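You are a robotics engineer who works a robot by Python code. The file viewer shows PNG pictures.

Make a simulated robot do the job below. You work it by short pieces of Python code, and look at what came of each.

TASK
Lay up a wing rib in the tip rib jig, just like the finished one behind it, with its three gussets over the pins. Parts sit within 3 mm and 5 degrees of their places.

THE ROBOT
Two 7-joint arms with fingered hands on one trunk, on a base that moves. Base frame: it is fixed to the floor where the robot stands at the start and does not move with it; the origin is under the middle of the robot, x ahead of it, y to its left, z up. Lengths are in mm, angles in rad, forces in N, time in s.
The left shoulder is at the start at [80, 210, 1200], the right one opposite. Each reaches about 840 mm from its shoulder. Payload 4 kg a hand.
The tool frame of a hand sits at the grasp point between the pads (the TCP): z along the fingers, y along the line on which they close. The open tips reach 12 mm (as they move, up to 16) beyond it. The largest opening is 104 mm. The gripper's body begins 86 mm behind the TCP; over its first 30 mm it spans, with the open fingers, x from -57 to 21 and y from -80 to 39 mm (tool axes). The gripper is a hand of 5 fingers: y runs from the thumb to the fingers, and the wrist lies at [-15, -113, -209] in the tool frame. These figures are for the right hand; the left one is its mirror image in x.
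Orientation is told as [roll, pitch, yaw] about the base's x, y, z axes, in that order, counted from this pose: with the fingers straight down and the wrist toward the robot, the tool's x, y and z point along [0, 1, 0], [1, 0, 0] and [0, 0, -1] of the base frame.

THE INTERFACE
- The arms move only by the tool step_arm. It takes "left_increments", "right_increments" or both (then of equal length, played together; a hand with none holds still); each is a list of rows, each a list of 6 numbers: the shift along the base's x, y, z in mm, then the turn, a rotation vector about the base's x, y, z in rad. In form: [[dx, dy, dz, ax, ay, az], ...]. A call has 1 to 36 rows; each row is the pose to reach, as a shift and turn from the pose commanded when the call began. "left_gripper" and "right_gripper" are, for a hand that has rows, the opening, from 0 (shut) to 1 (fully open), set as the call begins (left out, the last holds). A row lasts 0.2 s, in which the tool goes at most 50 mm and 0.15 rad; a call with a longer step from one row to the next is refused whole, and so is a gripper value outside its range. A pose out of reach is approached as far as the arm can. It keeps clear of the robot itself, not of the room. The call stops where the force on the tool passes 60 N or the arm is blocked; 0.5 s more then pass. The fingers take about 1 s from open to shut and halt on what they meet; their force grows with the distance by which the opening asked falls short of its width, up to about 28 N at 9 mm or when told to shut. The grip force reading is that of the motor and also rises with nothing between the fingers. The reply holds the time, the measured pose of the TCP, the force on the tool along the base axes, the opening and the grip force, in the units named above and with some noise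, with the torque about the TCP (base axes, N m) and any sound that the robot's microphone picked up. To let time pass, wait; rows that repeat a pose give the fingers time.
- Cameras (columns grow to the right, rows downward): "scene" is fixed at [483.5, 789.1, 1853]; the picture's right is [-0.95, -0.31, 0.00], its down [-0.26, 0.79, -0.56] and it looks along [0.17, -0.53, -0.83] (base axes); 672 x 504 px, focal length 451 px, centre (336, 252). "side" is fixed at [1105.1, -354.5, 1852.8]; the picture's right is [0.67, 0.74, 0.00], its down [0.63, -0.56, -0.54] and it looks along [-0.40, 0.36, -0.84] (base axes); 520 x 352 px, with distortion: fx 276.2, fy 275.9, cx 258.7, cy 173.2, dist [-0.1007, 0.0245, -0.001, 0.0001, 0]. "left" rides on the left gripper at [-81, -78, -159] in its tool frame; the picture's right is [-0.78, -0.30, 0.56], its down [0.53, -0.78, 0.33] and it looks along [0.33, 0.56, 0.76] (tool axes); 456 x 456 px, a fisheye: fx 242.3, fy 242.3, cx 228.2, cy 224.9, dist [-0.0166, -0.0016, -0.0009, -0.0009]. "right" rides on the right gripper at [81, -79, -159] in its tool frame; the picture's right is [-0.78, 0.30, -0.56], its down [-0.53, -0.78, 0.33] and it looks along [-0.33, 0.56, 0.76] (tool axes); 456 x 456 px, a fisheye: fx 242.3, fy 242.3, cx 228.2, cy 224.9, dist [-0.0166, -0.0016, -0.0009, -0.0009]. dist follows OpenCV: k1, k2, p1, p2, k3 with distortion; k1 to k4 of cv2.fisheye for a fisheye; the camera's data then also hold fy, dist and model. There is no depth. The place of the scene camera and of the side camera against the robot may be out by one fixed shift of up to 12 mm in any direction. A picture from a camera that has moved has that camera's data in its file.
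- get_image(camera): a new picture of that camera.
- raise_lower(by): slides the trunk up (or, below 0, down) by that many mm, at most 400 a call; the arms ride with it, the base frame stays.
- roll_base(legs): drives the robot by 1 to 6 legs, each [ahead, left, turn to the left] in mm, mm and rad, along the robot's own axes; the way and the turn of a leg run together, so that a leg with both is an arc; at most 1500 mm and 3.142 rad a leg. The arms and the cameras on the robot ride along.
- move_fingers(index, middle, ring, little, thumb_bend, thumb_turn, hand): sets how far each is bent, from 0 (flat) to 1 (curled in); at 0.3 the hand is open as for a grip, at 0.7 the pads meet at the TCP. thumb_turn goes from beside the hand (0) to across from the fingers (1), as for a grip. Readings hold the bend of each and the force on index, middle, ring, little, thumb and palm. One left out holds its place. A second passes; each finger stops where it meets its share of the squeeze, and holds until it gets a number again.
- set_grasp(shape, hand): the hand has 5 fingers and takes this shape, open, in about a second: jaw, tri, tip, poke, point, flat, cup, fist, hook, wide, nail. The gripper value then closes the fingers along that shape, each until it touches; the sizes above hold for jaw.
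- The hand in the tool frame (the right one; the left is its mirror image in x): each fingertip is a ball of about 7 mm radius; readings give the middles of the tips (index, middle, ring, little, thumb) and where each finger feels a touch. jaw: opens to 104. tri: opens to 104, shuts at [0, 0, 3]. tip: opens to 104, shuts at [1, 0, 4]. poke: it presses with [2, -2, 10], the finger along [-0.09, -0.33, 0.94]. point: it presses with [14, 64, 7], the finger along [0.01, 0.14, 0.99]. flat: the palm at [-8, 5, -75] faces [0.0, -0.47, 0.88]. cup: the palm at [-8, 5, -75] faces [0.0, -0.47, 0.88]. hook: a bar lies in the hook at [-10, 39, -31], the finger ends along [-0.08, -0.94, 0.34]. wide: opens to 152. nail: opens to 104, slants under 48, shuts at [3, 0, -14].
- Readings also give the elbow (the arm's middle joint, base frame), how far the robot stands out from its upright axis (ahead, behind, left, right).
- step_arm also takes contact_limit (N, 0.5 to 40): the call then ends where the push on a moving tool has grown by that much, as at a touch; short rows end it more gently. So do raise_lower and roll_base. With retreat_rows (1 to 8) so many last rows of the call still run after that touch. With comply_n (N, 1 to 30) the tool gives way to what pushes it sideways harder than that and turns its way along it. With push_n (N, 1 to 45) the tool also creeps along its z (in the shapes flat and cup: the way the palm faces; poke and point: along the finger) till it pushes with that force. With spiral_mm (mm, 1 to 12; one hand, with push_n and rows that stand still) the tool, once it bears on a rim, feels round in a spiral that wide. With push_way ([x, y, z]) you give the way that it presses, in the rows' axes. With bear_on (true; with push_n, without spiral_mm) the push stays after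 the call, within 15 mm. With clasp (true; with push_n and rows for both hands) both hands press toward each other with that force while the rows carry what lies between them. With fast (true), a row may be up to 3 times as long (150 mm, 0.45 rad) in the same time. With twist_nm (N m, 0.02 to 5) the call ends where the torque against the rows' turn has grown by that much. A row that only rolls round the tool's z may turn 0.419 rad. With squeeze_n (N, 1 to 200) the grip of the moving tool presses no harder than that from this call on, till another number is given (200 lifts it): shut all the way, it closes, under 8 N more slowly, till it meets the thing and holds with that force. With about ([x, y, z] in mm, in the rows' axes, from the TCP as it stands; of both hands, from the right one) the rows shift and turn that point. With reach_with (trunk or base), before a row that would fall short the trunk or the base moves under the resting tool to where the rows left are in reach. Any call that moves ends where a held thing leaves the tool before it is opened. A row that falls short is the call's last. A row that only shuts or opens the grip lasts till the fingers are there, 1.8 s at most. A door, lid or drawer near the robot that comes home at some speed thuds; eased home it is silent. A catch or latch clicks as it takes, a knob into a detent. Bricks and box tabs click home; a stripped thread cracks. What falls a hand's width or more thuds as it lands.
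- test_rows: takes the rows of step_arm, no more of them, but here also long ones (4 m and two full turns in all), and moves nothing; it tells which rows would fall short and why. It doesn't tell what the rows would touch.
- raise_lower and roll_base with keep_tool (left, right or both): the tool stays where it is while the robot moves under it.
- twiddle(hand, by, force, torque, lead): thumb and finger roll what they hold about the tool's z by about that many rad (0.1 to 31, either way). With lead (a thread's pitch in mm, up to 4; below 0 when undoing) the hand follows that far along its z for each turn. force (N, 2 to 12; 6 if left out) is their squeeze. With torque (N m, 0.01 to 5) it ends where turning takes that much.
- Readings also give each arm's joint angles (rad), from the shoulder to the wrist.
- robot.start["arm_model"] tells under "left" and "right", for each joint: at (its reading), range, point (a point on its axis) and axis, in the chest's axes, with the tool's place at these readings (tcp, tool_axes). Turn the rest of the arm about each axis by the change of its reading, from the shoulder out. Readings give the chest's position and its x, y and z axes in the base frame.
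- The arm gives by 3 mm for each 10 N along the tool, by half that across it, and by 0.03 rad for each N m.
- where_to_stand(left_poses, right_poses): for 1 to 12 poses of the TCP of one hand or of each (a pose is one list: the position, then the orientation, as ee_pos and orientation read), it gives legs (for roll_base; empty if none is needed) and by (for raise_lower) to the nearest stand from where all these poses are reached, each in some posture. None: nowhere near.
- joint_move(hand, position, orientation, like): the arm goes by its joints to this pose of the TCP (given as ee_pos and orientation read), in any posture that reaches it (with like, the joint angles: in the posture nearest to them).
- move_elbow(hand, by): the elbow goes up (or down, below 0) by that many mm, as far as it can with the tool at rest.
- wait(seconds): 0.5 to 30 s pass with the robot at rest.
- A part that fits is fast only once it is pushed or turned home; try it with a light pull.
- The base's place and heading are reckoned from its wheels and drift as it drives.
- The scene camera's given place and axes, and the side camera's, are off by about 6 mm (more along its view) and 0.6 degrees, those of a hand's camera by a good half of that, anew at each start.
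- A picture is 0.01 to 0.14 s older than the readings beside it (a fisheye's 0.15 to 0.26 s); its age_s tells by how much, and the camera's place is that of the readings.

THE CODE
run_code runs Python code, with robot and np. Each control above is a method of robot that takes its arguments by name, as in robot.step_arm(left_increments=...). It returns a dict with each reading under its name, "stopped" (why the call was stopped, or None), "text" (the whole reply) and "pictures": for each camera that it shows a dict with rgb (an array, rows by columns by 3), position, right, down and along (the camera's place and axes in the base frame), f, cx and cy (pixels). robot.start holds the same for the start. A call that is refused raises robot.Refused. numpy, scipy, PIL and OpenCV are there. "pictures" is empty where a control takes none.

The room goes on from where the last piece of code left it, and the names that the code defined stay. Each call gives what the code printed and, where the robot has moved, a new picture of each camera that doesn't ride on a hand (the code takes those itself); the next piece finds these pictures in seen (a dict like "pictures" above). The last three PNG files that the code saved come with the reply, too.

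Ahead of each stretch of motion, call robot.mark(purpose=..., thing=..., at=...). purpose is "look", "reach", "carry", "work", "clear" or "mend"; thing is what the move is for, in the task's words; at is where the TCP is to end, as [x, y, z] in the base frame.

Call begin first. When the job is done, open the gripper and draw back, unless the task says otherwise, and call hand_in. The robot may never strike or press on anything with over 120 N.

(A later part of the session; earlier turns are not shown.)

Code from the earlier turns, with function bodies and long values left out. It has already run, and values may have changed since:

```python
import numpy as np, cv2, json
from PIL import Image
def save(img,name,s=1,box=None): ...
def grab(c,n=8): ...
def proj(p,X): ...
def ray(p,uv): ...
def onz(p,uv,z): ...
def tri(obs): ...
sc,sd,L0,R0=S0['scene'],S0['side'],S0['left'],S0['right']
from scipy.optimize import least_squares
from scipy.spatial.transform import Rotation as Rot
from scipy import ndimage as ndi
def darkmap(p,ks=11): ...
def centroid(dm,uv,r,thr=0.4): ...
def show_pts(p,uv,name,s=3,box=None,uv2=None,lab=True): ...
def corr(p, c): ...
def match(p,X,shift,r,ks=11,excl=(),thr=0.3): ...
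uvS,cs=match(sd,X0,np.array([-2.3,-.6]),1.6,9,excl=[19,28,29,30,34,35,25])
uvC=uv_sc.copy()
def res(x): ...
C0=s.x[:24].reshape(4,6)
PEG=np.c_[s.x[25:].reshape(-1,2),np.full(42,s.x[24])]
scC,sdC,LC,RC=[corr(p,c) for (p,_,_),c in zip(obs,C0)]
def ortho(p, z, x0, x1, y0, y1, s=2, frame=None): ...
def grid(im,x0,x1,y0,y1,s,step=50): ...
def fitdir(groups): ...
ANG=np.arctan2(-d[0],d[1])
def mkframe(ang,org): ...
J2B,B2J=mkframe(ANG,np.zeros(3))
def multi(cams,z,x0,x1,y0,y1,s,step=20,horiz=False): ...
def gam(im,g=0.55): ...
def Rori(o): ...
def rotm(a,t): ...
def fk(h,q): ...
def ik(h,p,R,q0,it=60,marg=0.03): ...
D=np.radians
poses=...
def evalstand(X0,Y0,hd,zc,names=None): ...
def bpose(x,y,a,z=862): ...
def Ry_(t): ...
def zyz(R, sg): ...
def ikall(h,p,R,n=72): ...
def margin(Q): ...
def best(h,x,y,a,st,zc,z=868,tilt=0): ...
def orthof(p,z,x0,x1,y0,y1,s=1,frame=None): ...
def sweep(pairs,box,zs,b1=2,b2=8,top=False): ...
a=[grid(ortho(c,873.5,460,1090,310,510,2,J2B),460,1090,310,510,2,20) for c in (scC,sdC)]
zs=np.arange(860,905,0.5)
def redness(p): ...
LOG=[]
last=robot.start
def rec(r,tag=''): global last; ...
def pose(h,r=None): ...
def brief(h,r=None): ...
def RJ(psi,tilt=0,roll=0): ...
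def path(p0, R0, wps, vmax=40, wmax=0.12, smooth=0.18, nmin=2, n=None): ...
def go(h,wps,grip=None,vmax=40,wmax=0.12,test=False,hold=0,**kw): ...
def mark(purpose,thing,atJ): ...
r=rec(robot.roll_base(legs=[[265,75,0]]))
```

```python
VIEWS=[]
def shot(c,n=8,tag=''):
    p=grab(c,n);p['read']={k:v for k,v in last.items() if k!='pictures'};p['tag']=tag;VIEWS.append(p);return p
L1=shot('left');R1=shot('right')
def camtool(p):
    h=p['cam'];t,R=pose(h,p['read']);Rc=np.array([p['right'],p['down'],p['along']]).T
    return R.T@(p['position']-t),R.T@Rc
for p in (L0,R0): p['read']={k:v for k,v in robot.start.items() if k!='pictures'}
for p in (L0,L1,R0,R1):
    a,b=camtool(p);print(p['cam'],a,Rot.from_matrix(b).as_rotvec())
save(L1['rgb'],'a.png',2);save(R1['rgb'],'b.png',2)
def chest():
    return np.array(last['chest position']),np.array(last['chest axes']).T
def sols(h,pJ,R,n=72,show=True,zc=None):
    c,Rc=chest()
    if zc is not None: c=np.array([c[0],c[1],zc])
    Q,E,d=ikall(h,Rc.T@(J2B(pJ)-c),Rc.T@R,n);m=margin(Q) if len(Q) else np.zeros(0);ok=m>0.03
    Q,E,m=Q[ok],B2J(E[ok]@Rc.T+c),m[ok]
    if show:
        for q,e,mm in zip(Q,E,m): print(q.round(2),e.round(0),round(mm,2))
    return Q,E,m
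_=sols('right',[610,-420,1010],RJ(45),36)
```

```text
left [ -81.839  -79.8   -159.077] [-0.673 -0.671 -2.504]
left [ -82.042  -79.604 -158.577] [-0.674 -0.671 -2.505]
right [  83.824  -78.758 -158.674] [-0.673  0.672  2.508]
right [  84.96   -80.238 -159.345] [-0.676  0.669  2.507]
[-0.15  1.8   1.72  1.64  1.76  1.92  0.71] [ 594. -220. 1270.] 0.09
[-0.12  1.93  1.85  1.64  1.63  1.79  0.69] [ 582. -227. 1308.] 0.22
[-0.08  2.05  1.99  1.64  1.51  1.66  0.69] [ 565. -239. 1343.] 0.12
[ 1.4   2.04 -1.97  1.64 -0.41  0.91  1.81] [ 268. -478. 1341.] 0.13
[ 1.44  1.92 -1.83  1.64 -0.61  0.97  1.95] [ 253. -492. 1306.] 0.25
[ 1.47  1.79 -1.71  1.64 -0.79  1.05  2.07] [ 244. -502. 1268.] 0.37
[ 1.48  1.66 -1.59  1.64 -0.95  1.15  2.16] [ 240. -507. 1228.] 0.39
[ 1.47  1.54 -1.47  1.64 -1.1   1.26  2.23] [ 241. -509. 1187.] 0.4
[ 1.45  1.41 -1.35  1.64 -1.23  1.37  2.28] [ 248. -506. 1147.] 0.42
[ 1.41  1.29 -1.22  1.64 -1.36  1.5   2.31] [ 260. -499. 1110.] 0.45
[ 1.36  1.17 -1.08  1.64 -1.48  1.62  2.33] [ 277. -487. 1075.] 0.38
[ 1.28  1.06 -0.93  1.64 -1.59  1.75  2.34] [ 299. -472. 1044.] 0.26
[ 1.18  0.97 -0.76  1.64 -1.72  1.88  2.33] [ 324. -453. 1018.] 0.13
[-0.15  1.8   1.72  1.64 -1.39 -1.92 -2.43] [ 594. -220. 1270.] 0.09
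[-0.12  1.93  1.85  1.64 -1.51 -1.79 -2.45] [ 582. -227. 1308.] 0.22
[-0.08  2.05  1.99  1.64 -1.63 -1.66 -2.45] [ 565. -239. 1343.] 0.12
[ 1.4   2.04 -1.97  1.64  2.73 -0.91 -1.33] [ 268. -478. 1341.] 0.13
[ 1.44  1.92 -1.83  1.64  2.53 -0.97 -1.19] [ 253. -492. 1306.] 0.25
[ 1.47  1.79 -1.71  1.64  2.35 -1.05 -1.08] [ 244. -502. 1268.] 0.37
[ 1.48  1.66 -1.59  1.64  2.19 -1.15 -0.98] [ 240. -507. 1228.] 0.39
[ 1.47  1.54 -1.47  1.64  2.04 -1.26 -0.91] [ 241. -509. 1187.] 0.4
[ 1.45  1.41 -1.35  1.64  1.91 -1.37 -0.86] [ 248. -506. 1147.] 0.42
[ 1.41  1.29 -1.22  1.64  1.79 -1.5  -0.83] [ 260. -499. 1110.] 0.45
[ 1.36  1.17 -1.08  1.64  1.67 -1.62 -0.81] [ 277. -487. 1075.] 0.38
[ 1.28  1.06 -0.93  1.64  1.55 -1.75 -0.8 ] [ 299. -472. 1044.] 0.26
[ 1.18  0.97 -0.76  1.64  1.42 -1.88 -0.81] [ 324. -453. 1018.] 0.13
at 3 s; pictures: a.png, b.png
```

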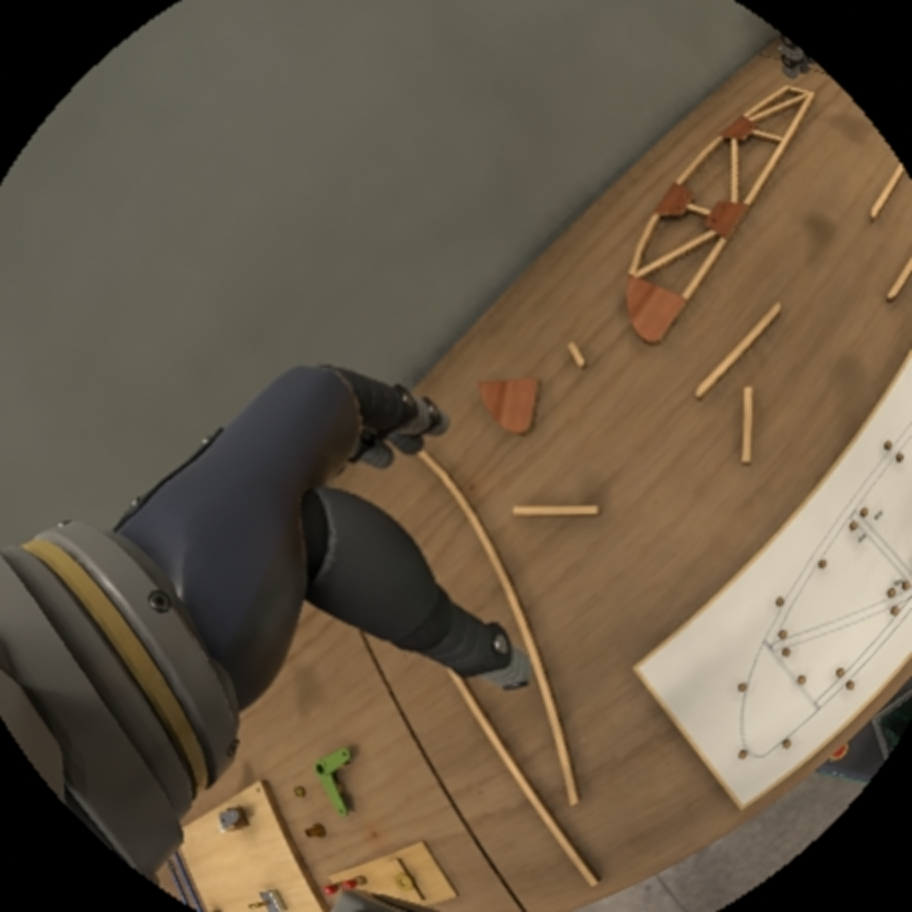

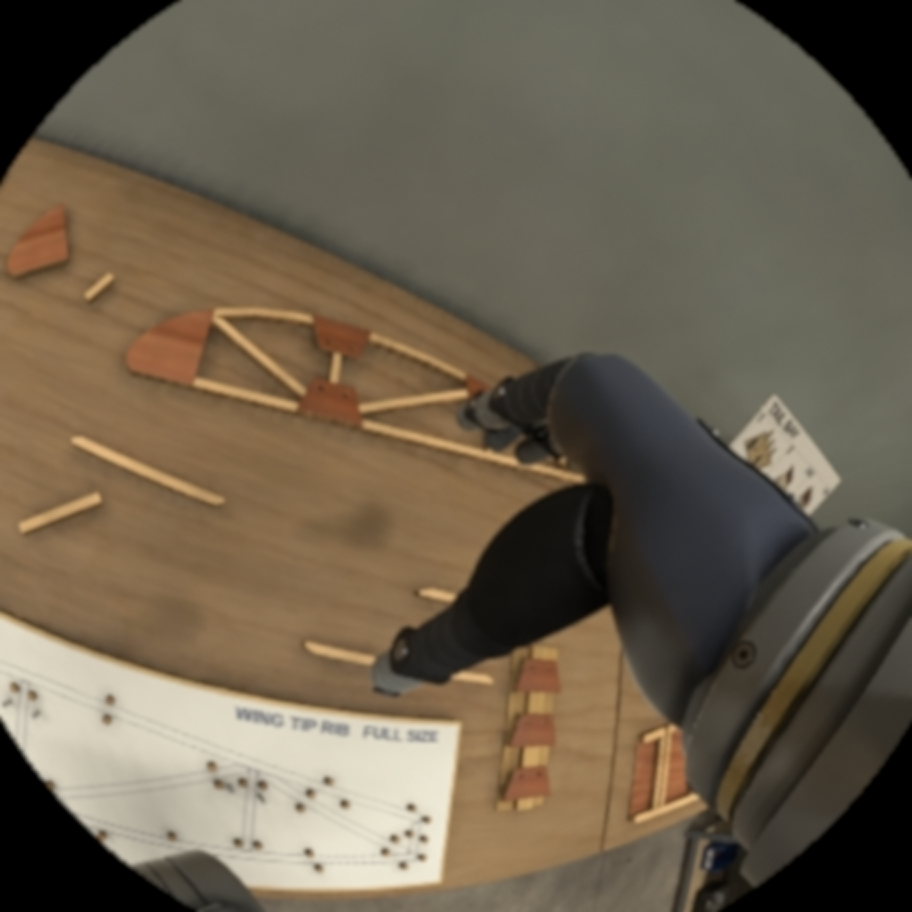

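```python
# ---- registration: everything is kept in the jig frame J ----
def toJ(p,T):
    # T=(x,y,z,yaw): base = Rz(yaw) J + (x,y,z)
    Rz=Rot.from_euler('z',T[3]).as_matrix();q=dict(p)
    q['position']=(p['position']-T[:3])@Rz
    for k in ('right','down','along'): q[k]=p[k]@Rz
    return q
PJ=B2J(PEG)
T0=np.array([0,0,0,ANG]);T1=T0.copy();HE={'left':C0[2].copy(),'right':C0[3].copy()};FIX={'scene':C0[0].copy(),'side':C0[1].copy()}
def camJ(p):
    if 'J' in p: return p['J']
    c=p['cam']
    if c in FIX: return toJ(corr(p,FIX[c]),T0)
    return toJ(corr(p,HE[c]),T0 if p.get('stand')==0 else T1)
def silcent(p,uv,rad):
    # centre of the dark blob near uv; returns centre and a quality
    g=p['f32'][:,:,2];R=int(rad*1.9+3);uv=np.array(uv,float)
    for it in range(6):
        x0,y0=int(round(uv[0])),int(round(uv[1]))
        if x0-R<0 or y0-R<0 or x0+R+1>g.shape[1] or y0+R+1>g.shape[0]: return uv,0,0
        w=g[y0-R:y0+R+1,x0-R:x0+R+1];yy,xx=np.mgrid[y0-R:y0+R+1,x0-R:x0+R+1];d=np.hypot(xx-uv[0],yy-uv[1])
        ring=(d>rad*1.3+1.2)&(d<rad*1.3+2.4);bg=np.percentile(w[ring],70)
        if bg<110: return uv,0,0
        dk=np.clip(1-w/bg,0,1);m=np.clip(rad*1.3+1.2-d,0,1);pk=(dk*m).max()
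        if pk<0.25: return uv,0,0
        ww=np.clip((dk/pk-0.25)/0.4,0,1)*m
        uv=np.array([(ww*xx).sum(),(ww*yy).sum()])/ww.sum()
    return uv,pk,np.percentile(dk[ring],92)
def findpegs(p,cj=None,excl=(),tol=0.6,clut=0.2,shift=(0,0),verbose=True):
    cj=cj or camJ(p);c0=cj
    rad=3.6*p['f']/np.linalg.norm(PJ-cj['position'],axis=1)
    uv=proj(cj,PJ)+shift;c=np.zeros(6)
    front=((PJ-cj['position'])@cj['along'])/np.linalg.norm(PJ-cj['position'],axis=1)>0.5
    for it in range(3):
        o=[silcent(p,u,r_) if f_ else (u,0,0) for u,r_,f_ in zip(uv,rad,front)]
        out=np.array([a[0] for a in o]);pk=np.array([a[1] for a in o]);cl_=np.array([a[2] for a in o])
        ok=(pk>0.3)&(cl_<clut)&(np.linalg.norm(out-uv,axis=1)<(rad+2 if it==0 else 1.5));ok[list(excl)]=False
        if ok.sum()<3: break
        f=lambda c:np.r_[((proj(corr(c0,c),PJ[ok])-out[ok])/0.2).ravel(),c[:3]/3,c[3:]/0.006]
        c=least_squares(f,c,loss='soft_l1',x_scale=[1,1,1,.002,.002,.002]).x
        uv=proj(corr(c0,c),PJ)
    ok&=np.linalg.norm(out-uv,axis=1)<tol;out[~ok]=np.nan
    p['uv']=out
    if verbose: print(p['cam'],p.get('tag'),'pegs',np.where(ok)[0],'rms',np.sqrt(np.nanmean((out-uv)**2)).round(2) if ok.any() else None,'c',c.round(3))
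    return corr(c0,c)
for p in (L0,R0): p['stand']=0
sc['uv']=uvC;sd['uv']=uvS
for p in (L0,R0,L1,R1): findpegs(p)
show_pts(L1,L1['uv'],'a.png',5,(300,200,456,420),proj(camJ(L1),PJ))
show_pts(R1,R1['uv'],'b.png',5,(0,320,240,450),proj(camJ(R1),PJ))
```

```text
left None pegs [ 0  1  3  5  7  8  9 10 11 12 13 17 18 20 21 22 23 24 25 26 28 29 31 32 33 34 35 36 37 38 39 40 41] rms 0.07 c [-0.09  -0.06  -0.013 -0.001  0.    -0.   ]
right None pegs [ 0  1  2  3  4  5  6  7  8  9 10 11 12 13 15 16 17 18 19 20 21 22 23 24 25 26 27 28 29 31 32 33] rms 0.08 c [-0.166  0.02   0.077  0.     0.    -0.   ]
left  pegs [21 22 26 27 30 31 32 33 34 35 36 37 38 39 40 41] rms 0.1 c [-0.473  0.533 -0.842  0.002  0.003  0.003]
right  pegs [ 0  1  2  3  4  5  6  7  8  9 10 11 12 13 15 16 17 18 20 21 22 26] rms 0.09 c [ 0.922 -0.277  0.918 -0.003 -0.001  0.003]
at 3 s; pictures: a.png, b.png
```

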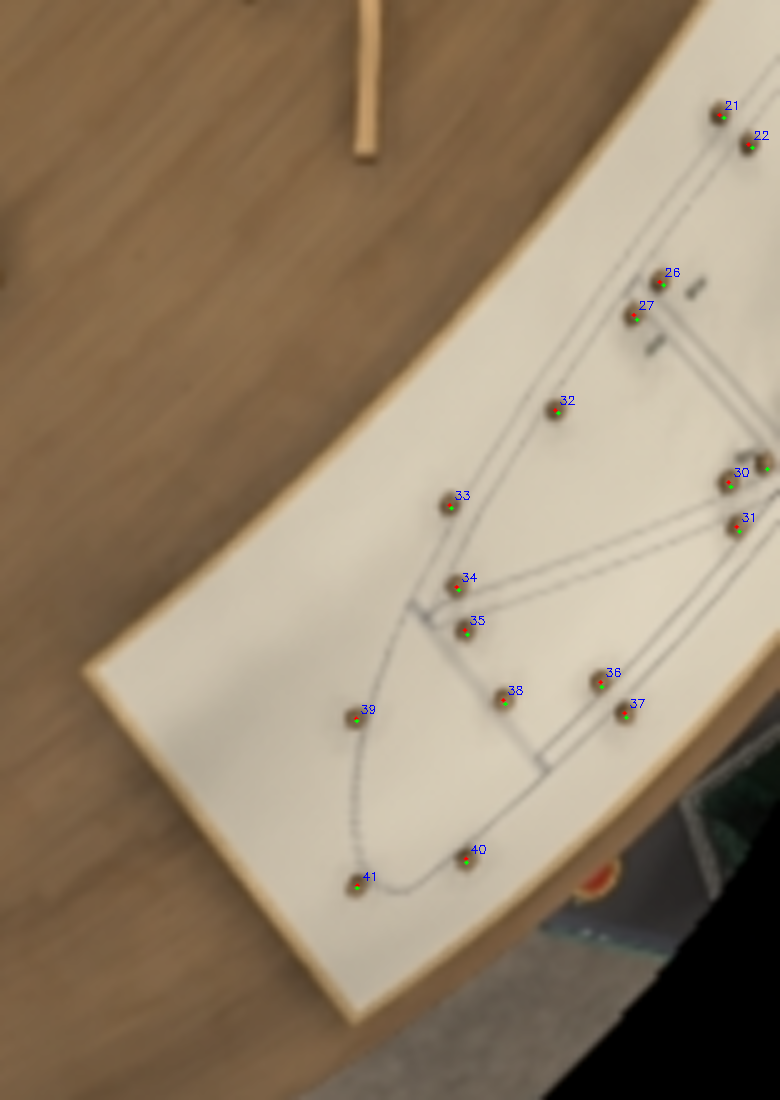

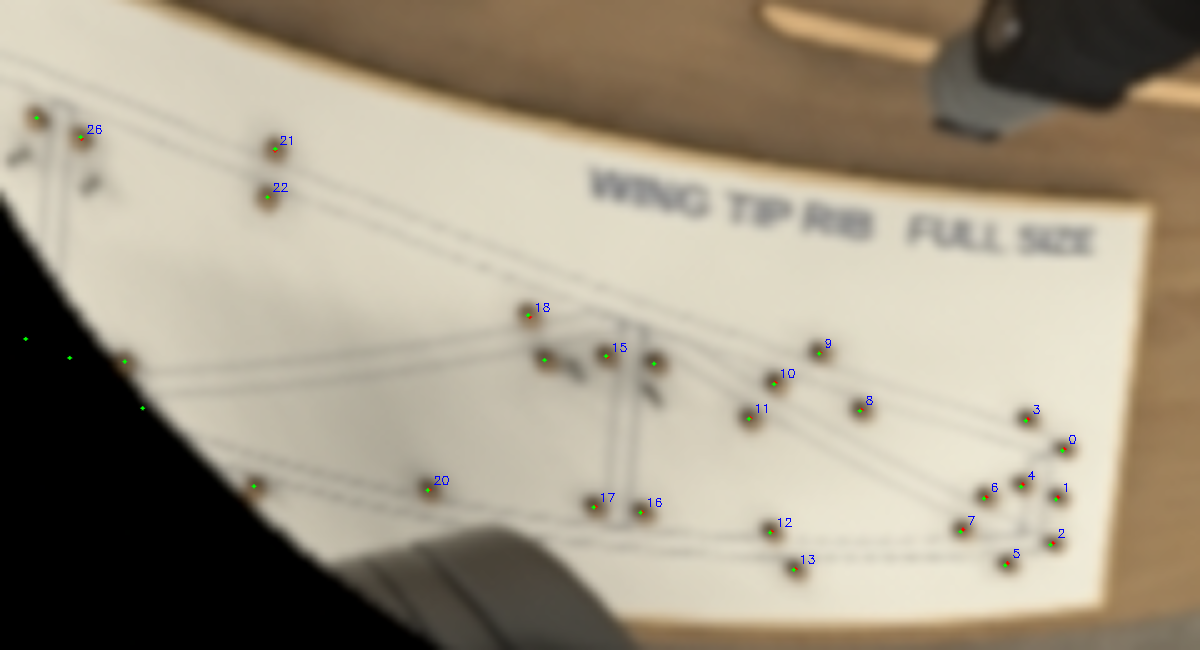

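```python
mark('clear','tip rib jig',[610,-420,1010])
r=rec(robot.joint_move(hand='right',position=J2B([610,-420,1010]).tolist(),orientation=[0,0,float(D(45)+ANG)],like=[1.45,1.41,-1.35,1.64,1.91,-1.37,-0.86]))
brief('right')
R2=shot('right',tag='standby');findpegs(R2)
go('left',[([732.5,470,935],RJ(-89.7))],test=True)
save(R2['rgb'],'a.png',2)
```

```text
right t 7.2 J [ 611.  -420.7 1008.8] ori [ 0.    0.23 45.03] F [-0.2, -0.6, -0.3] open 103.9 grip 0.1 stop None
   q [1.447, 1.403, -1.34, 1.637, 1.899, -1.381, -0.86] elbowJ [ 247. -506. 1147.] chest [264.3, 71.2, 1201.7]
   tips [[6.0, 57.2, 2.7], [-11.4, 58.5, 3.8], [-28.4, 58.8, 0.2], [-43.6, 57.0, -19.0], [0.0, -59.1, 1.5]] ff [0.0, 0.0, 0.0, 0.0, 0.1, 0.0]
right standby pegs [ 0  1  2  3  4  5  6  7  8  9 10 11 12 13 16 17 18 20 21 22 23 24 32 33 34 35 38 39] rms 0.12 c [ 2.479 -6.21   3.814 -0.008  0.003 -0.002]
14 every row is in reach
left fingertips at the last pose, as now bent (base frame): [[607.0, 573.0, 932.0], [624.0, 576.0, 931.0], [640.0, 579.0, 935.0], [654.0, 586.0, 954.0], [585.0, 688.0, 933.0]]
at 7 s; pictures: scene, side, a.png
```

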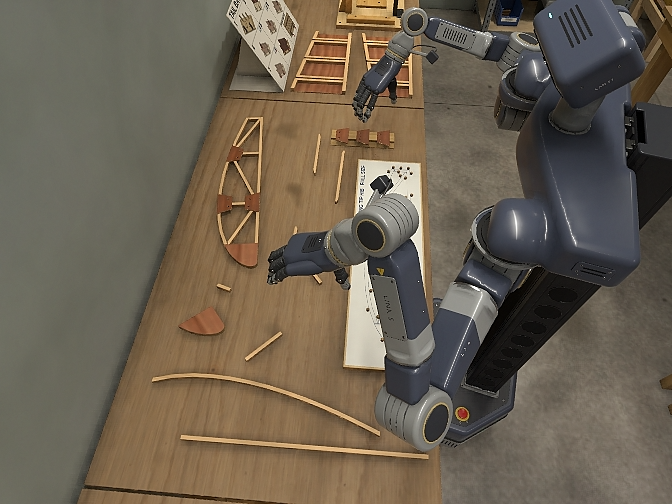

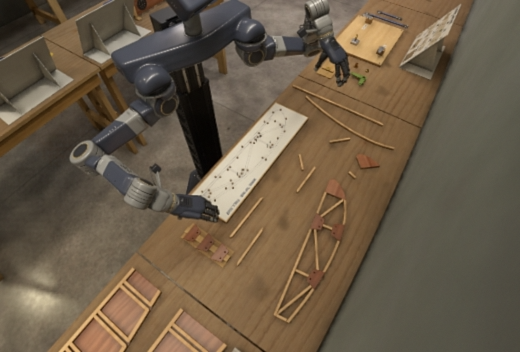

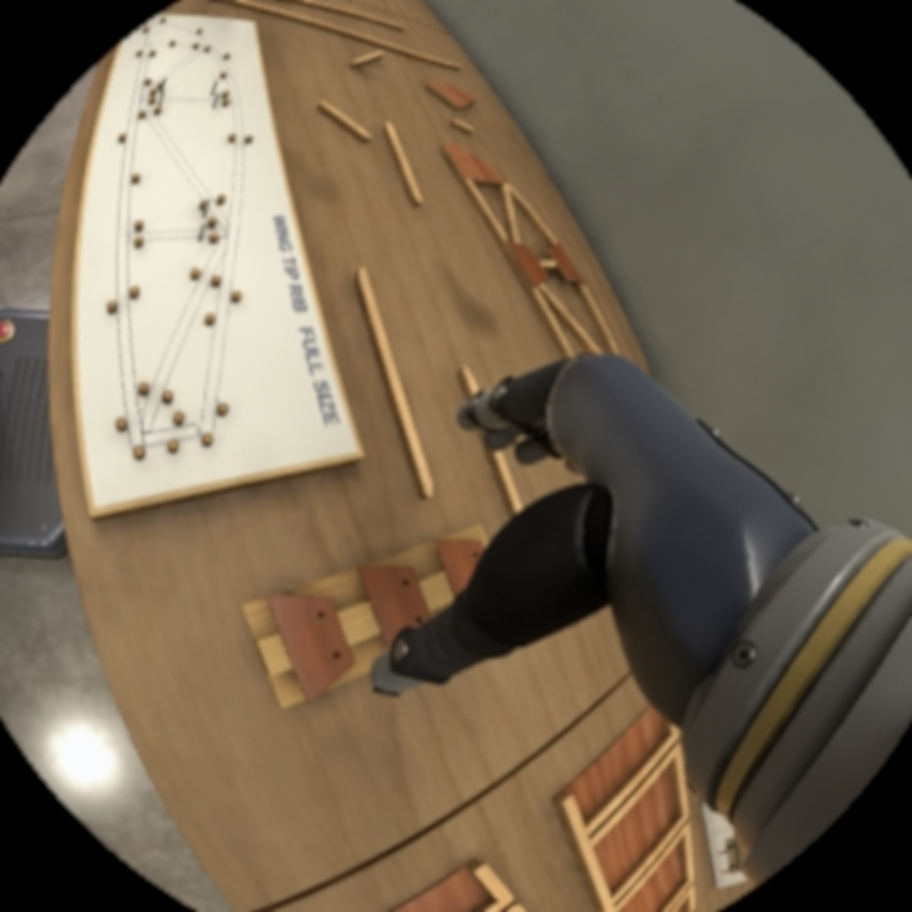

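```python
def BA(views,sp=0.5,sr=0.0012,verbose=True,pegsig=0.3):
    global PJ,T0,T1,HE,FIX
    hv=[p for p in views if p['cam'] in HE and np.isfinite(p['uv'][:,0]).sum()>=3]
    P00=PJ00
    def unpack(x):
        return x[0:4],x[4:8],x[8:14],x[14:20],x[20:26],x[26:32],x[32],x[33:117].reshape(42,2),x[117:].reshape(-1,6)
    def res(x):
        t0,t1,hl,hr,cs,cd,s,dp,dv=unpack(x);he={'left':hl,'right':hr}
        X=P00.copy();ctr=P00[:,:2].mean(0);X[:,:2]=ctr+(P00[:,:2]-ctr)*(1+s)+dp
        r=[]
        for p,c in ((sc,cs),(sd,cd)):
            ok=np.isfinite(p['uv'][:,0]);r.append(((proj(toJ(corr(p,c),t0),X[ok])-p['uv'][ok])/0.2).ravel())
        for p,d in zip(hv,dv):
            ok=np.isfinite(p['uv'][:,0]);q=corr(toJ(corr(p,he[p['cam']]),t0 if p.get('stand')==0 else t1),d)
            r.append(((proj(q,X[ok])-p['uv'][ok])/0.15).ravel());r.append(d[:3]/sp);r.append(d[3:]/sr)
        r+=[cs[:3]/np.array([7,7,10]),cs[3:]/0.007,cd[:3]/np.array([7,7,10]),cd[3:]/0.007,hl[:3]/2.5,hl[3:]/0.004,hr[:3]/2.5,hr[3:]/0.004,(t1-t0)/np.array([4,4,0.3,0.006]),dp.ravel()/pegsig,[s/0.03]]
        return np.concatenate(r),X
    x0=np.r_[T0,T1,HE['left'],HE['right'],FIX['scene'],FIX['side'],0,np.zeros(84),np.zeros(6*len(hv))]
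    s=least_squares(lambda x:res(x)[0],x0,loss='soft_l1',x_scale='jac',max_nfev=25)
    t0,t1,hl,hr,cs,cd,sc_,dp,dv=unpack(s.x)
    T0,T1=t0.copy(),t1.copy();HE={'left':hl.copy(),'right':hr.copy()};FIX={'scene':cs.copy(),'side':cd.copy()};PJ=res(s.x)[1]
    for p,d in zip(hv,dv):
        p.pop('J',None);p['J']=corr(camJ(p),d)
    if verbose:
        sg=np.sqrt(np.diag(np.linalg.inv(s.jac.T@s.jac)))
        print('cost',s.cost,'T0',T0,'T1',T1,'+-',sg[4:8]);print('HE',HE);print('FIX',FIX);print('scale',sc_,'+-',sg[32])
        for p,d in zip(hv,dv): print(p['cam'],p.get('tag'),d[:3].round(2),(d[3:]*1000).round(1),np.sqrt(np.nanmean((proj(p['J'],PJ)-p['uv'])**2)).round(2))
PJ00=PJ.copy()
VIEWS[:0]=[L0,R0]
BA(VIEWS)
save(R2['rgb'],'a.png',8,(40,80,150,240))
```

```text
cost 56.91037223008098 T0 [-0.43  -3.449 -3.773  0.238] T1 [-1.288 -5.266 -3.647  0.241] +- [1.714 2.92  3.315 0.003]
HE {'left': array([-0.371,  1.168, -3.31 , -0.004,  0.002,  0.006]), 'right': array([ 3.269,  1.357,  4.347, -0.006,  0.002, -0.003])}
FIX {'scene': array([-1.544, -0.505,  6.53 ,  0.001,  0.006, -0.004]), 'side': array([-1.342,  7.307, -3.003, -0.004,  0.001,  0.004])}
scale 0.00785040049316677 +- 0.003377598675251004
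left None [-0.05 -0.1   0.16] [-0.3 -0.7 -0.4] 0.06
right None [ 0.2   0.05 -0.73] [-0.1 -0.2  0. ] 0.08
left  [ 0.03  0.15 -0.27] [0.  1.  0.8] 0.06
right  [-0.17  0.02  0.49] [ 1.  -0.5  0.8] 0.07
right standby [ 0.06 -0.02  0.16] [-1.7  1.1 -1.3] 0.07
at 7 s; pictures: a.png
```

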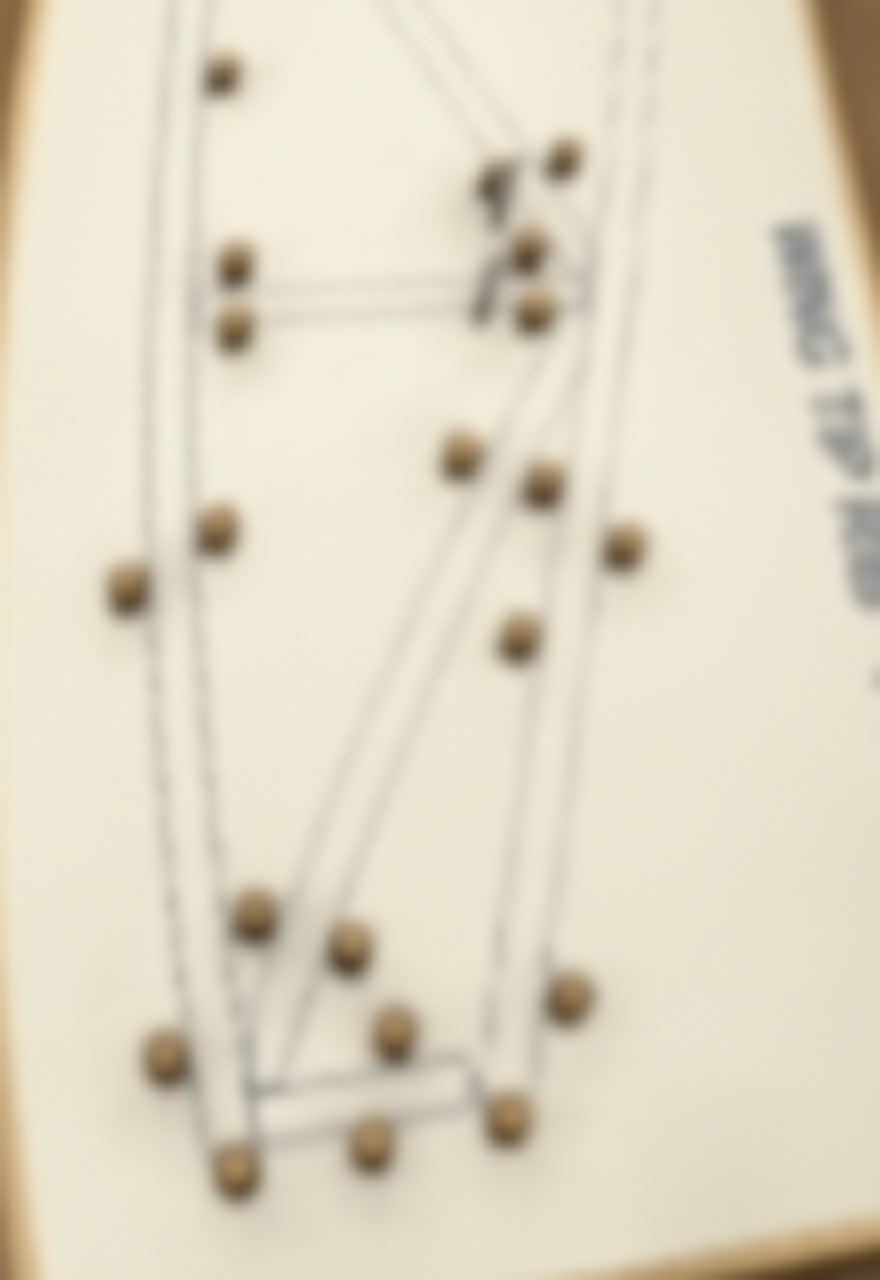

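```python
def J2B(P): return np.asarray(P,float)@Rot.from_euler('z',T1[3]).as_matrix().T+T1[:3]
def B2J(P): return (np.asarray(P,float)-T1[:3])@Rot.from_euler('z',T1[3]).as_matrix()
def RJ(psi,tilt=0,roll=0): return Rori([0,0,D(psi)+T1[3]])@Rot.from_euler('y',D(tilt)).as_matrix()@Rot.from_euler('x',D(roll)).as_matrix()
def brief(h,r=None):
    r=r or last;p,R=pose(h,r)
    print(h,'t',r['time_s'],'J',B2J(p).round(1),'ori',np.round(np.degrees(np.array(r[h+'_orientation'])-[0,0,T1[3]]),2),'F',r[h+'_wrist_force'],'open',r[h+'_opening'],'grip',r[h+'_grasp_force'],'stop',r['stopped'])
    print('   q',r[h+'_joint angles'],'elbowJ',B2J(r[h+'_elbow']).round(0),'chest',r['chest position'])
    print('   tips',r[h+'_fingertips'],'ff',r[h+'_finger forces'])
ID=lambda P:P
def multi(ps,z,x0,x1,y0,y1,s,step=20,horiz=False,polys=()):
    a=[]
    for p in ps:
        im=grid(ortho(camJ(p),z,x0,x1,y0,y1,s),x0,x1,y0,y1,s,step)
        for pl in polys:
            pl=np.asarray(pl);q=np.c_[(y1-pl[:,1])*s-.5,(x1-pl[:,0])*s-.5]
            cv2.polylines(im,[(q*16).astype(np.int32)],True,(0,255,0),1,cv2.LINE_AA,4)
        a.append(im)
    return np.hstack(a) if horiz else np.vstack(a)
def sweepJ(pairs,box,zs,b1=2,b2=8,top=False):
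    out=[]
    for a,b in pairs:
        a,b=camJ(a),camJ(b);sc_=[]
        for z in zs:
            A,B=[orthof(p,z,*box,frame=ID).mean(2) for p in (a,b)]
            if top: A,B=[np.clip(x-np.median(x)*1.08,0,None) for x in (A,B)]
            A,B=[cv2.GaussianBlur(x,(0,0),b1)-cv2.GaussianBlur(x,(0,0),b2) for x in (A,B)]
            sc_.append(np.corrcoef(A.ravel(),B.ravel())[0,1])
        out.append((float(zs[int(np.argmax(sc_))]),round(float(max(sc_)),2)))
    return out
zs=np.arange(850,890,0.25);prs=[(sc,sd),(sc,L0),(L0,R1),(R1,R2),(sd,R2),(L0,R2),(sc,R2)]
print('table',sweepJ(prs,(680,790,-160,0),zs,2.5,15))
print('text',sweepJ(prs,(639,657,-330,-115),zs,1.5,8))
print('top',sweepJ(prs,(720,840,-90,100),zs,1.5,15,True))
save(multi((sc,sd),873.5,460,1090,310,510,2,20,True),'a.png')
mark('reach','bottom cap strip',[733,474,873])
r=rec(robot.set_grasp(shape='tri',hand='left'));brief('left')
r=go('left',[([734,474,935],RJ(-89.7))],grip=0.3);brief('left')
L2=shot('left',tag='bot hover');findpegs(L2)
save(L2['rgb'],'b.png',2)
```

```text
table [(860.25, 0.93), (861.0, 0.95), (859.0, 0.86), (858.0, 0.87), (859.5, 0.94), (860.0, 0.98), (860.25, 0.94)]
text [(878.5, 0.73), (879.0, 0.75), (878.25, 0.97), (878.25, 0.99), (878.75, 0.95), (878.75, 0.96), (878.5, 0.8)]
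top [(873.75, 0.95), (873.25, 0.98), (872.0, 0.97), (871.25, 0.93), (872.25, 0.92), (872.0, 0.92), (872.25, 0.94)]
left t 8.1 J [ 723.3  250.4 1182.9] ori [ -0.11   0.17 -13.54] F [-0.3, -0.1, -0.3] open 102.0 grip 0.1 stop None
   q [1.26, 1.445, -0.565, 1.965, 1.429, -2.011, 0.485] elbowJ [ 547.  456. 1150.] chest [264.3, 71.2, 1201.8]
   tips [[-9.7, 57.4, 2.9], [8.9, 59.2, 3.5], [24.7, -7.2, -49.9], [37.0, -9.4, -56.2], [0.5, -59.7, 1.4]] ff [0.0, 0.1, 0.0, 0.1, 0.0, 0.0]
left t 11.7 J [734.8 474.4 934.4] ori [  0.    -0.29 -89.57] F [0.3, 0.2, -1.0] open 32.1 grip 0.2 stop None
   q [1.491, 1.25, -1.138, 0.894, 1.67, -1.932, -1.874] elbowJ [ 473.  472. 1099.] chest [264.4, 73.3, 1199.2]
   tips [[-8.9, 22.0, 3.7], [9.1, 23.3, 4.1], [25.0, -8.1, -56.1], [35.9, -8.1, -61.6], [-0.2, -23.9, 2.5]] ff [0.2, 0.1, 0.0, 0.1, 0.0, 0.1]
left bot hover pegs [ 9 13 20 21 22 23 31 32 33 34 35 36 37 38 39 40 41] rms 0.07 c [-0.304  4.968 -2.606  0.001  0.001  0.004]
at 12 s; pictures: scene, side, a.png, b.png
```

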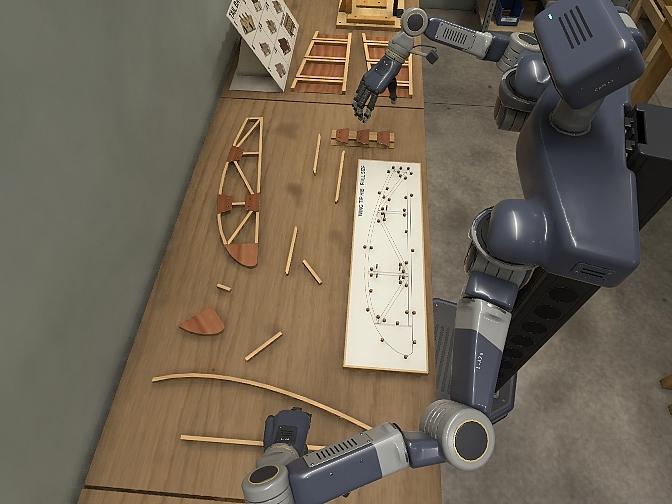

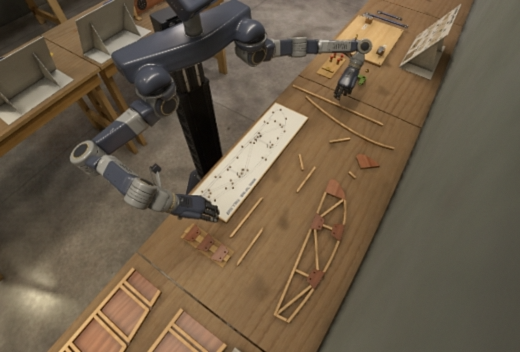

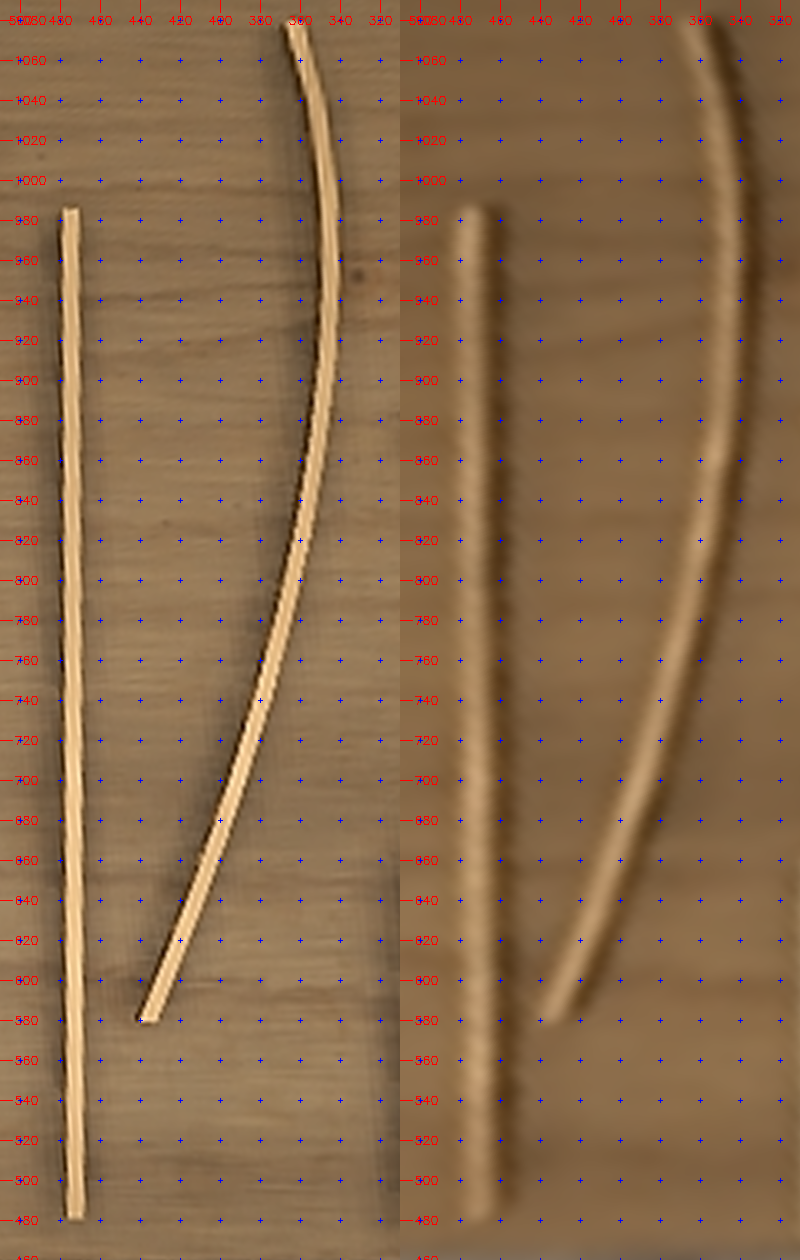

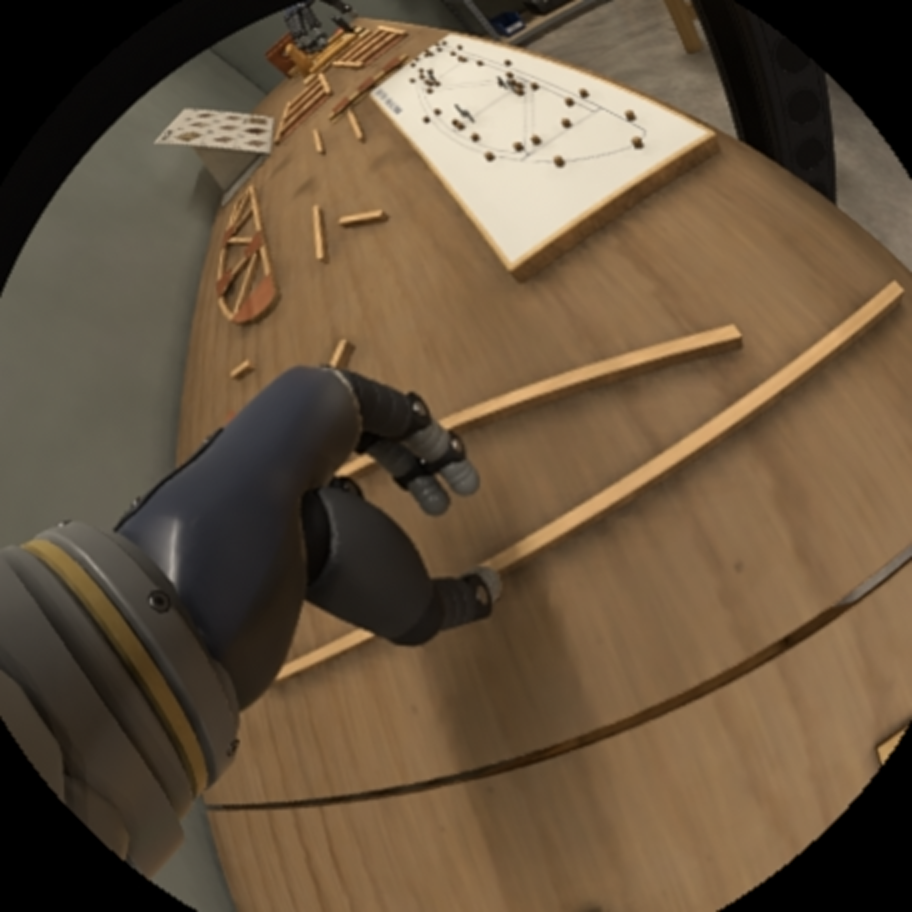

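```python
BA(VIEWS)
def tcpJ(p):
    # tool pose in J at this picture, from the camera's reported place and the nominal mount
    t,R=pose(p['cam'],p['read']);Rz=Rot.from_euler('z',T1[3]).as_matrix()
    return B2J(t),Rz.T@R
def tipsJ(p):
    t,R=tcpJ(p);return np.array(p['read'][p['cam']+'_fingertips'])@R.T+t
def show(p,name,s=4,box=None,lines=(),circ=(),cj=None):
    cj=cj or camJ(p);img=p['rgb']
    if box is None: box=(0,0,img.shape[1],img.shape[0])
    im=cv2.resize(img[box[1]:box[3],box[0]:box[2]],None,fx=s,fy=s,interpolation=cv2.INTER_CUBIC).copy()
    cv=lambda uv:((uv-np.array(box[:2])+.5)*s-.5)
    for k,ln in enumerate(lines):
        ln=np.asarray(ln,float);d=np.vstack([np.linspace(a,b,12) for a,b in zip(ln[:-1],ln[1:])])
        cv2.polylines(im,[(cv(proj(cj,d))*16).astype(np.int32)],False,[(0,255,0),(255,0,0),(0,128,255)][k%3],1,cv2.LINE_AA,4)
    for c,r_ in circ:
        q=cv(proj(cj,c)[0]);rr=r_*p['f']/np.linalg.norm(np.array(c)-cj['position'])*s
        cv2.circle(im,(int(q[0]*16),int(q[1]*16)),int(rr*16),(255,255,0),1,cv2.LINE_AA,4)
    if name: Image.fromarray(im).save(name)
    return im
print(camtool(L2)[0],tcpJ(L2)[0],tipsJ(L2))
show(L2,'a.png',7,(170,190,290,330),circ=[(c,7) for c in tipsJ(L2)[[0,1,4]]])
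save(multi((sc,sd,L2),872.5,460,800,400,500,4,10,True),'b.png')
```

```text
cost 63.763708786737126 T0 [-1.962 -6.976 -1.089  0.242] T1 [ -1.842 -10.443  -0.993   0.246] +- [0.788 1.671 3.019 0.002]
HE {'left': array([ 1.205,  0.762, -7.35 , -0.006,  0.001,  0.003]), 'right': array([ 5.546,  2.636,  2.459, -0.004,  0.   , -0.006])}
FIX {'scene': array([ 2.31 , -1.964,  6.065,  0.002,  0.005, -0.008]), 'side': array([-1.731,  5.953, -3.377, -0.003, -0.001,  0.001])}
scale 0.006824286399857983 +- 0.0015178483905699067
left None [-0.06 -0.11  0.31] [-0.5 -0.8 -0.8] 0.07
right None [ 0.23  0.11 -0.74] [-0.4 -0.1  0.3] 0.08
left  [ 0.16  0.05 -0.18] [-0.3  0.6 -0.1] 0.06
right  [-0.12  0.04  0.62] [ 1.6 -0.6  0.4] 0.07
right standby [-0.   -0.08  0.1 ] [-1.2  0.8 -1.6] 0.07
left bot hover [-0.05  0.08 -0.2 ] [0.4 0.2 2.1] 0.07
[ -82.987  -77.865 -158.491] [738.841 475.873 931.793] [[730.003 453.83  928.203]
 [748.007 452.579 927.809]
 [763.817 484.325 987.852]
 [774.717 484.383 993.351]
 [738.573 499.76  929.173]]
at 12 s; pictures: a.png, b.png
```

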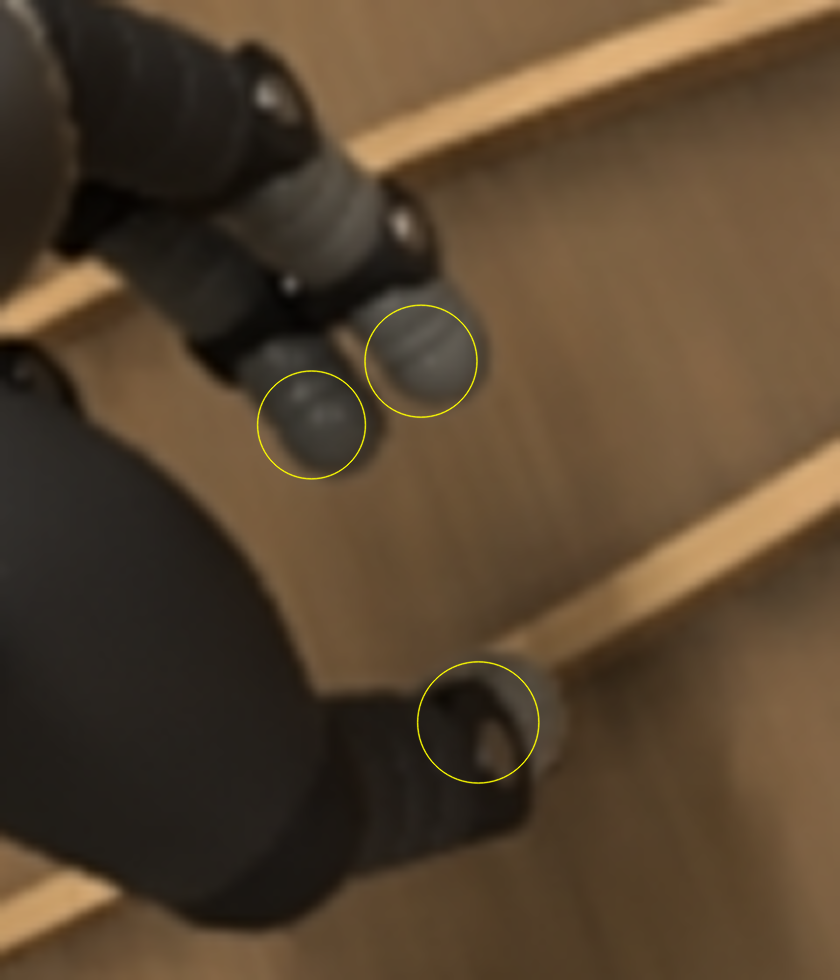

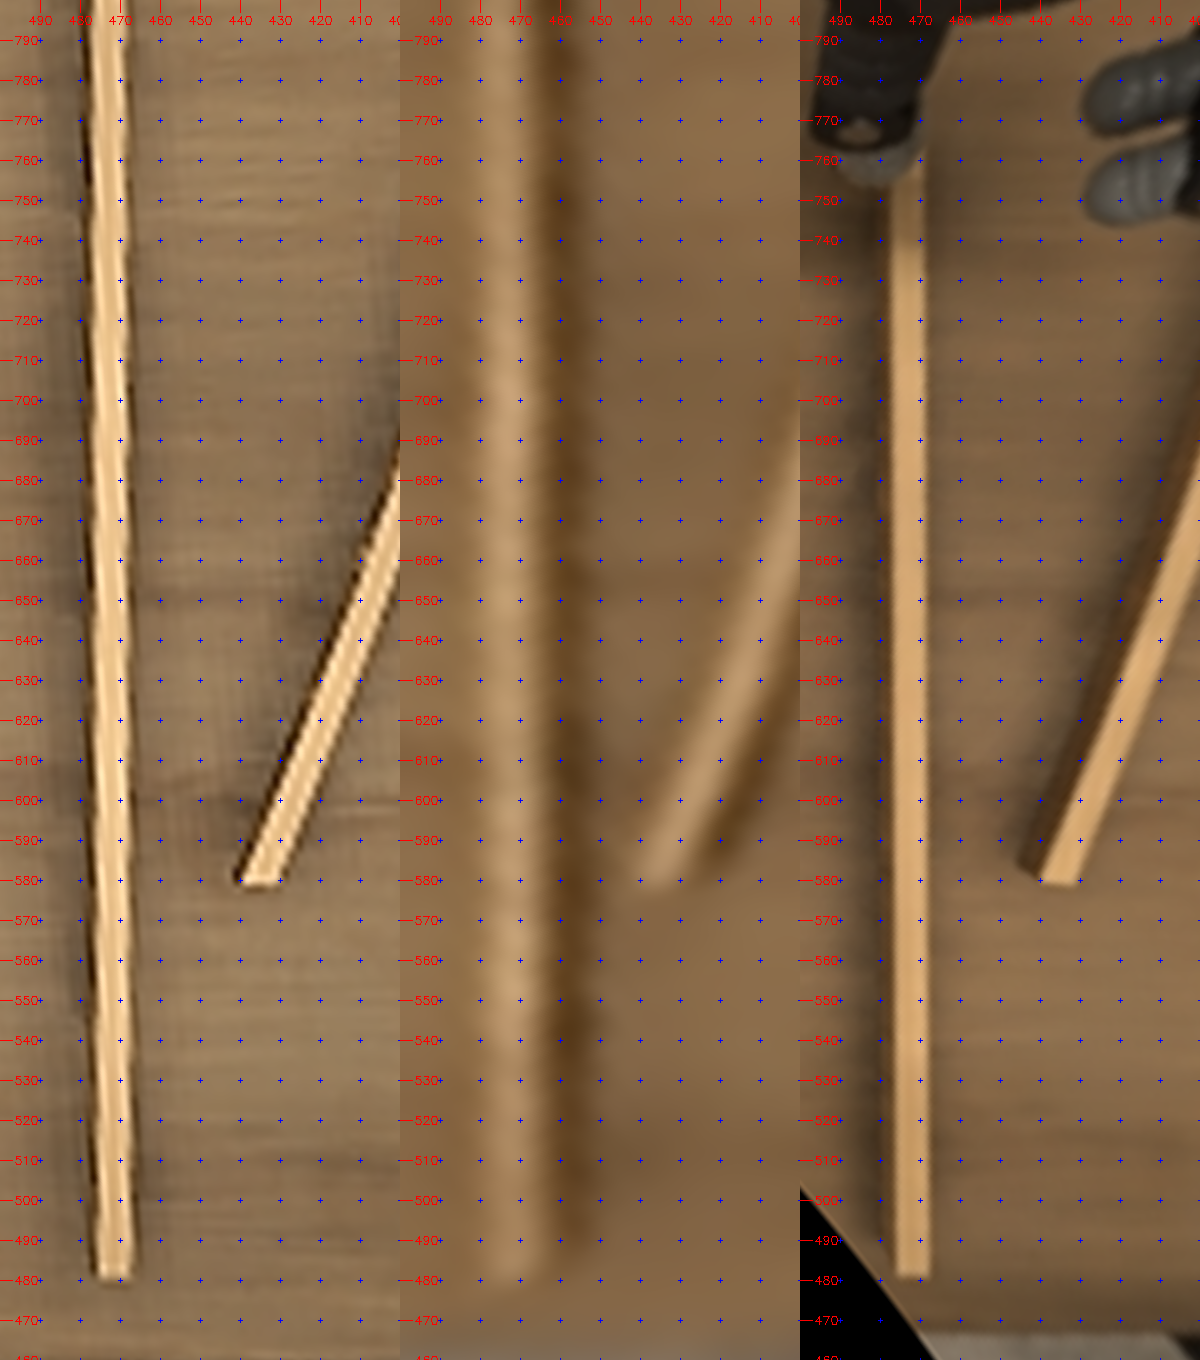

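```python
r=go('left',[([734.5,472.3,905],RJ(-86.7)),([734.5,472.3,880],RJ(-86.7))],grip=0.21,vmax=20);brief('left')
L3=shot('left',tag='bot low');findpegs(L3)
im=show(L3,'a.png',7,(170,210,290,330),circ=[(c,7) for c in tipsJ(L3)[[0,1,4]]])
save(L3['rgb'],'b.png',2)
```

```text
left t 13.1 J [733.4 470.9 881.5] ori [ -0.11   0.11 -87.03] F [0.8, 0.1, 1.0] open 21.6 grip 0.1 stop None
   q [1.524, 1.159, -1.189, 0.909, 1.625, -1.829, -1.887] elbowJ [ 464.  466. 1074.] chest [264.4, 73.2, 1199.0]
   tips [[-8.6, 18.0, 3.7], [9.1, 18.8, 4.2], [25.0, -8.1, -56.1], [36.0, -8.1, -60.5], [-0.7, -19.1, 2.9]] ff [0.1, 0.1, 0.0, 0.1, 0.0, 0.0]
left bot low pegs [ 9 13 20 21 22 23 31 32 33 34 35 36 37 38 39 40 41] rms 0.07 c [-1.036 -0.56  -2.647  0.     0.002  0.   ]
at 13 s; pictures: scene, side, a.png, b.png
```

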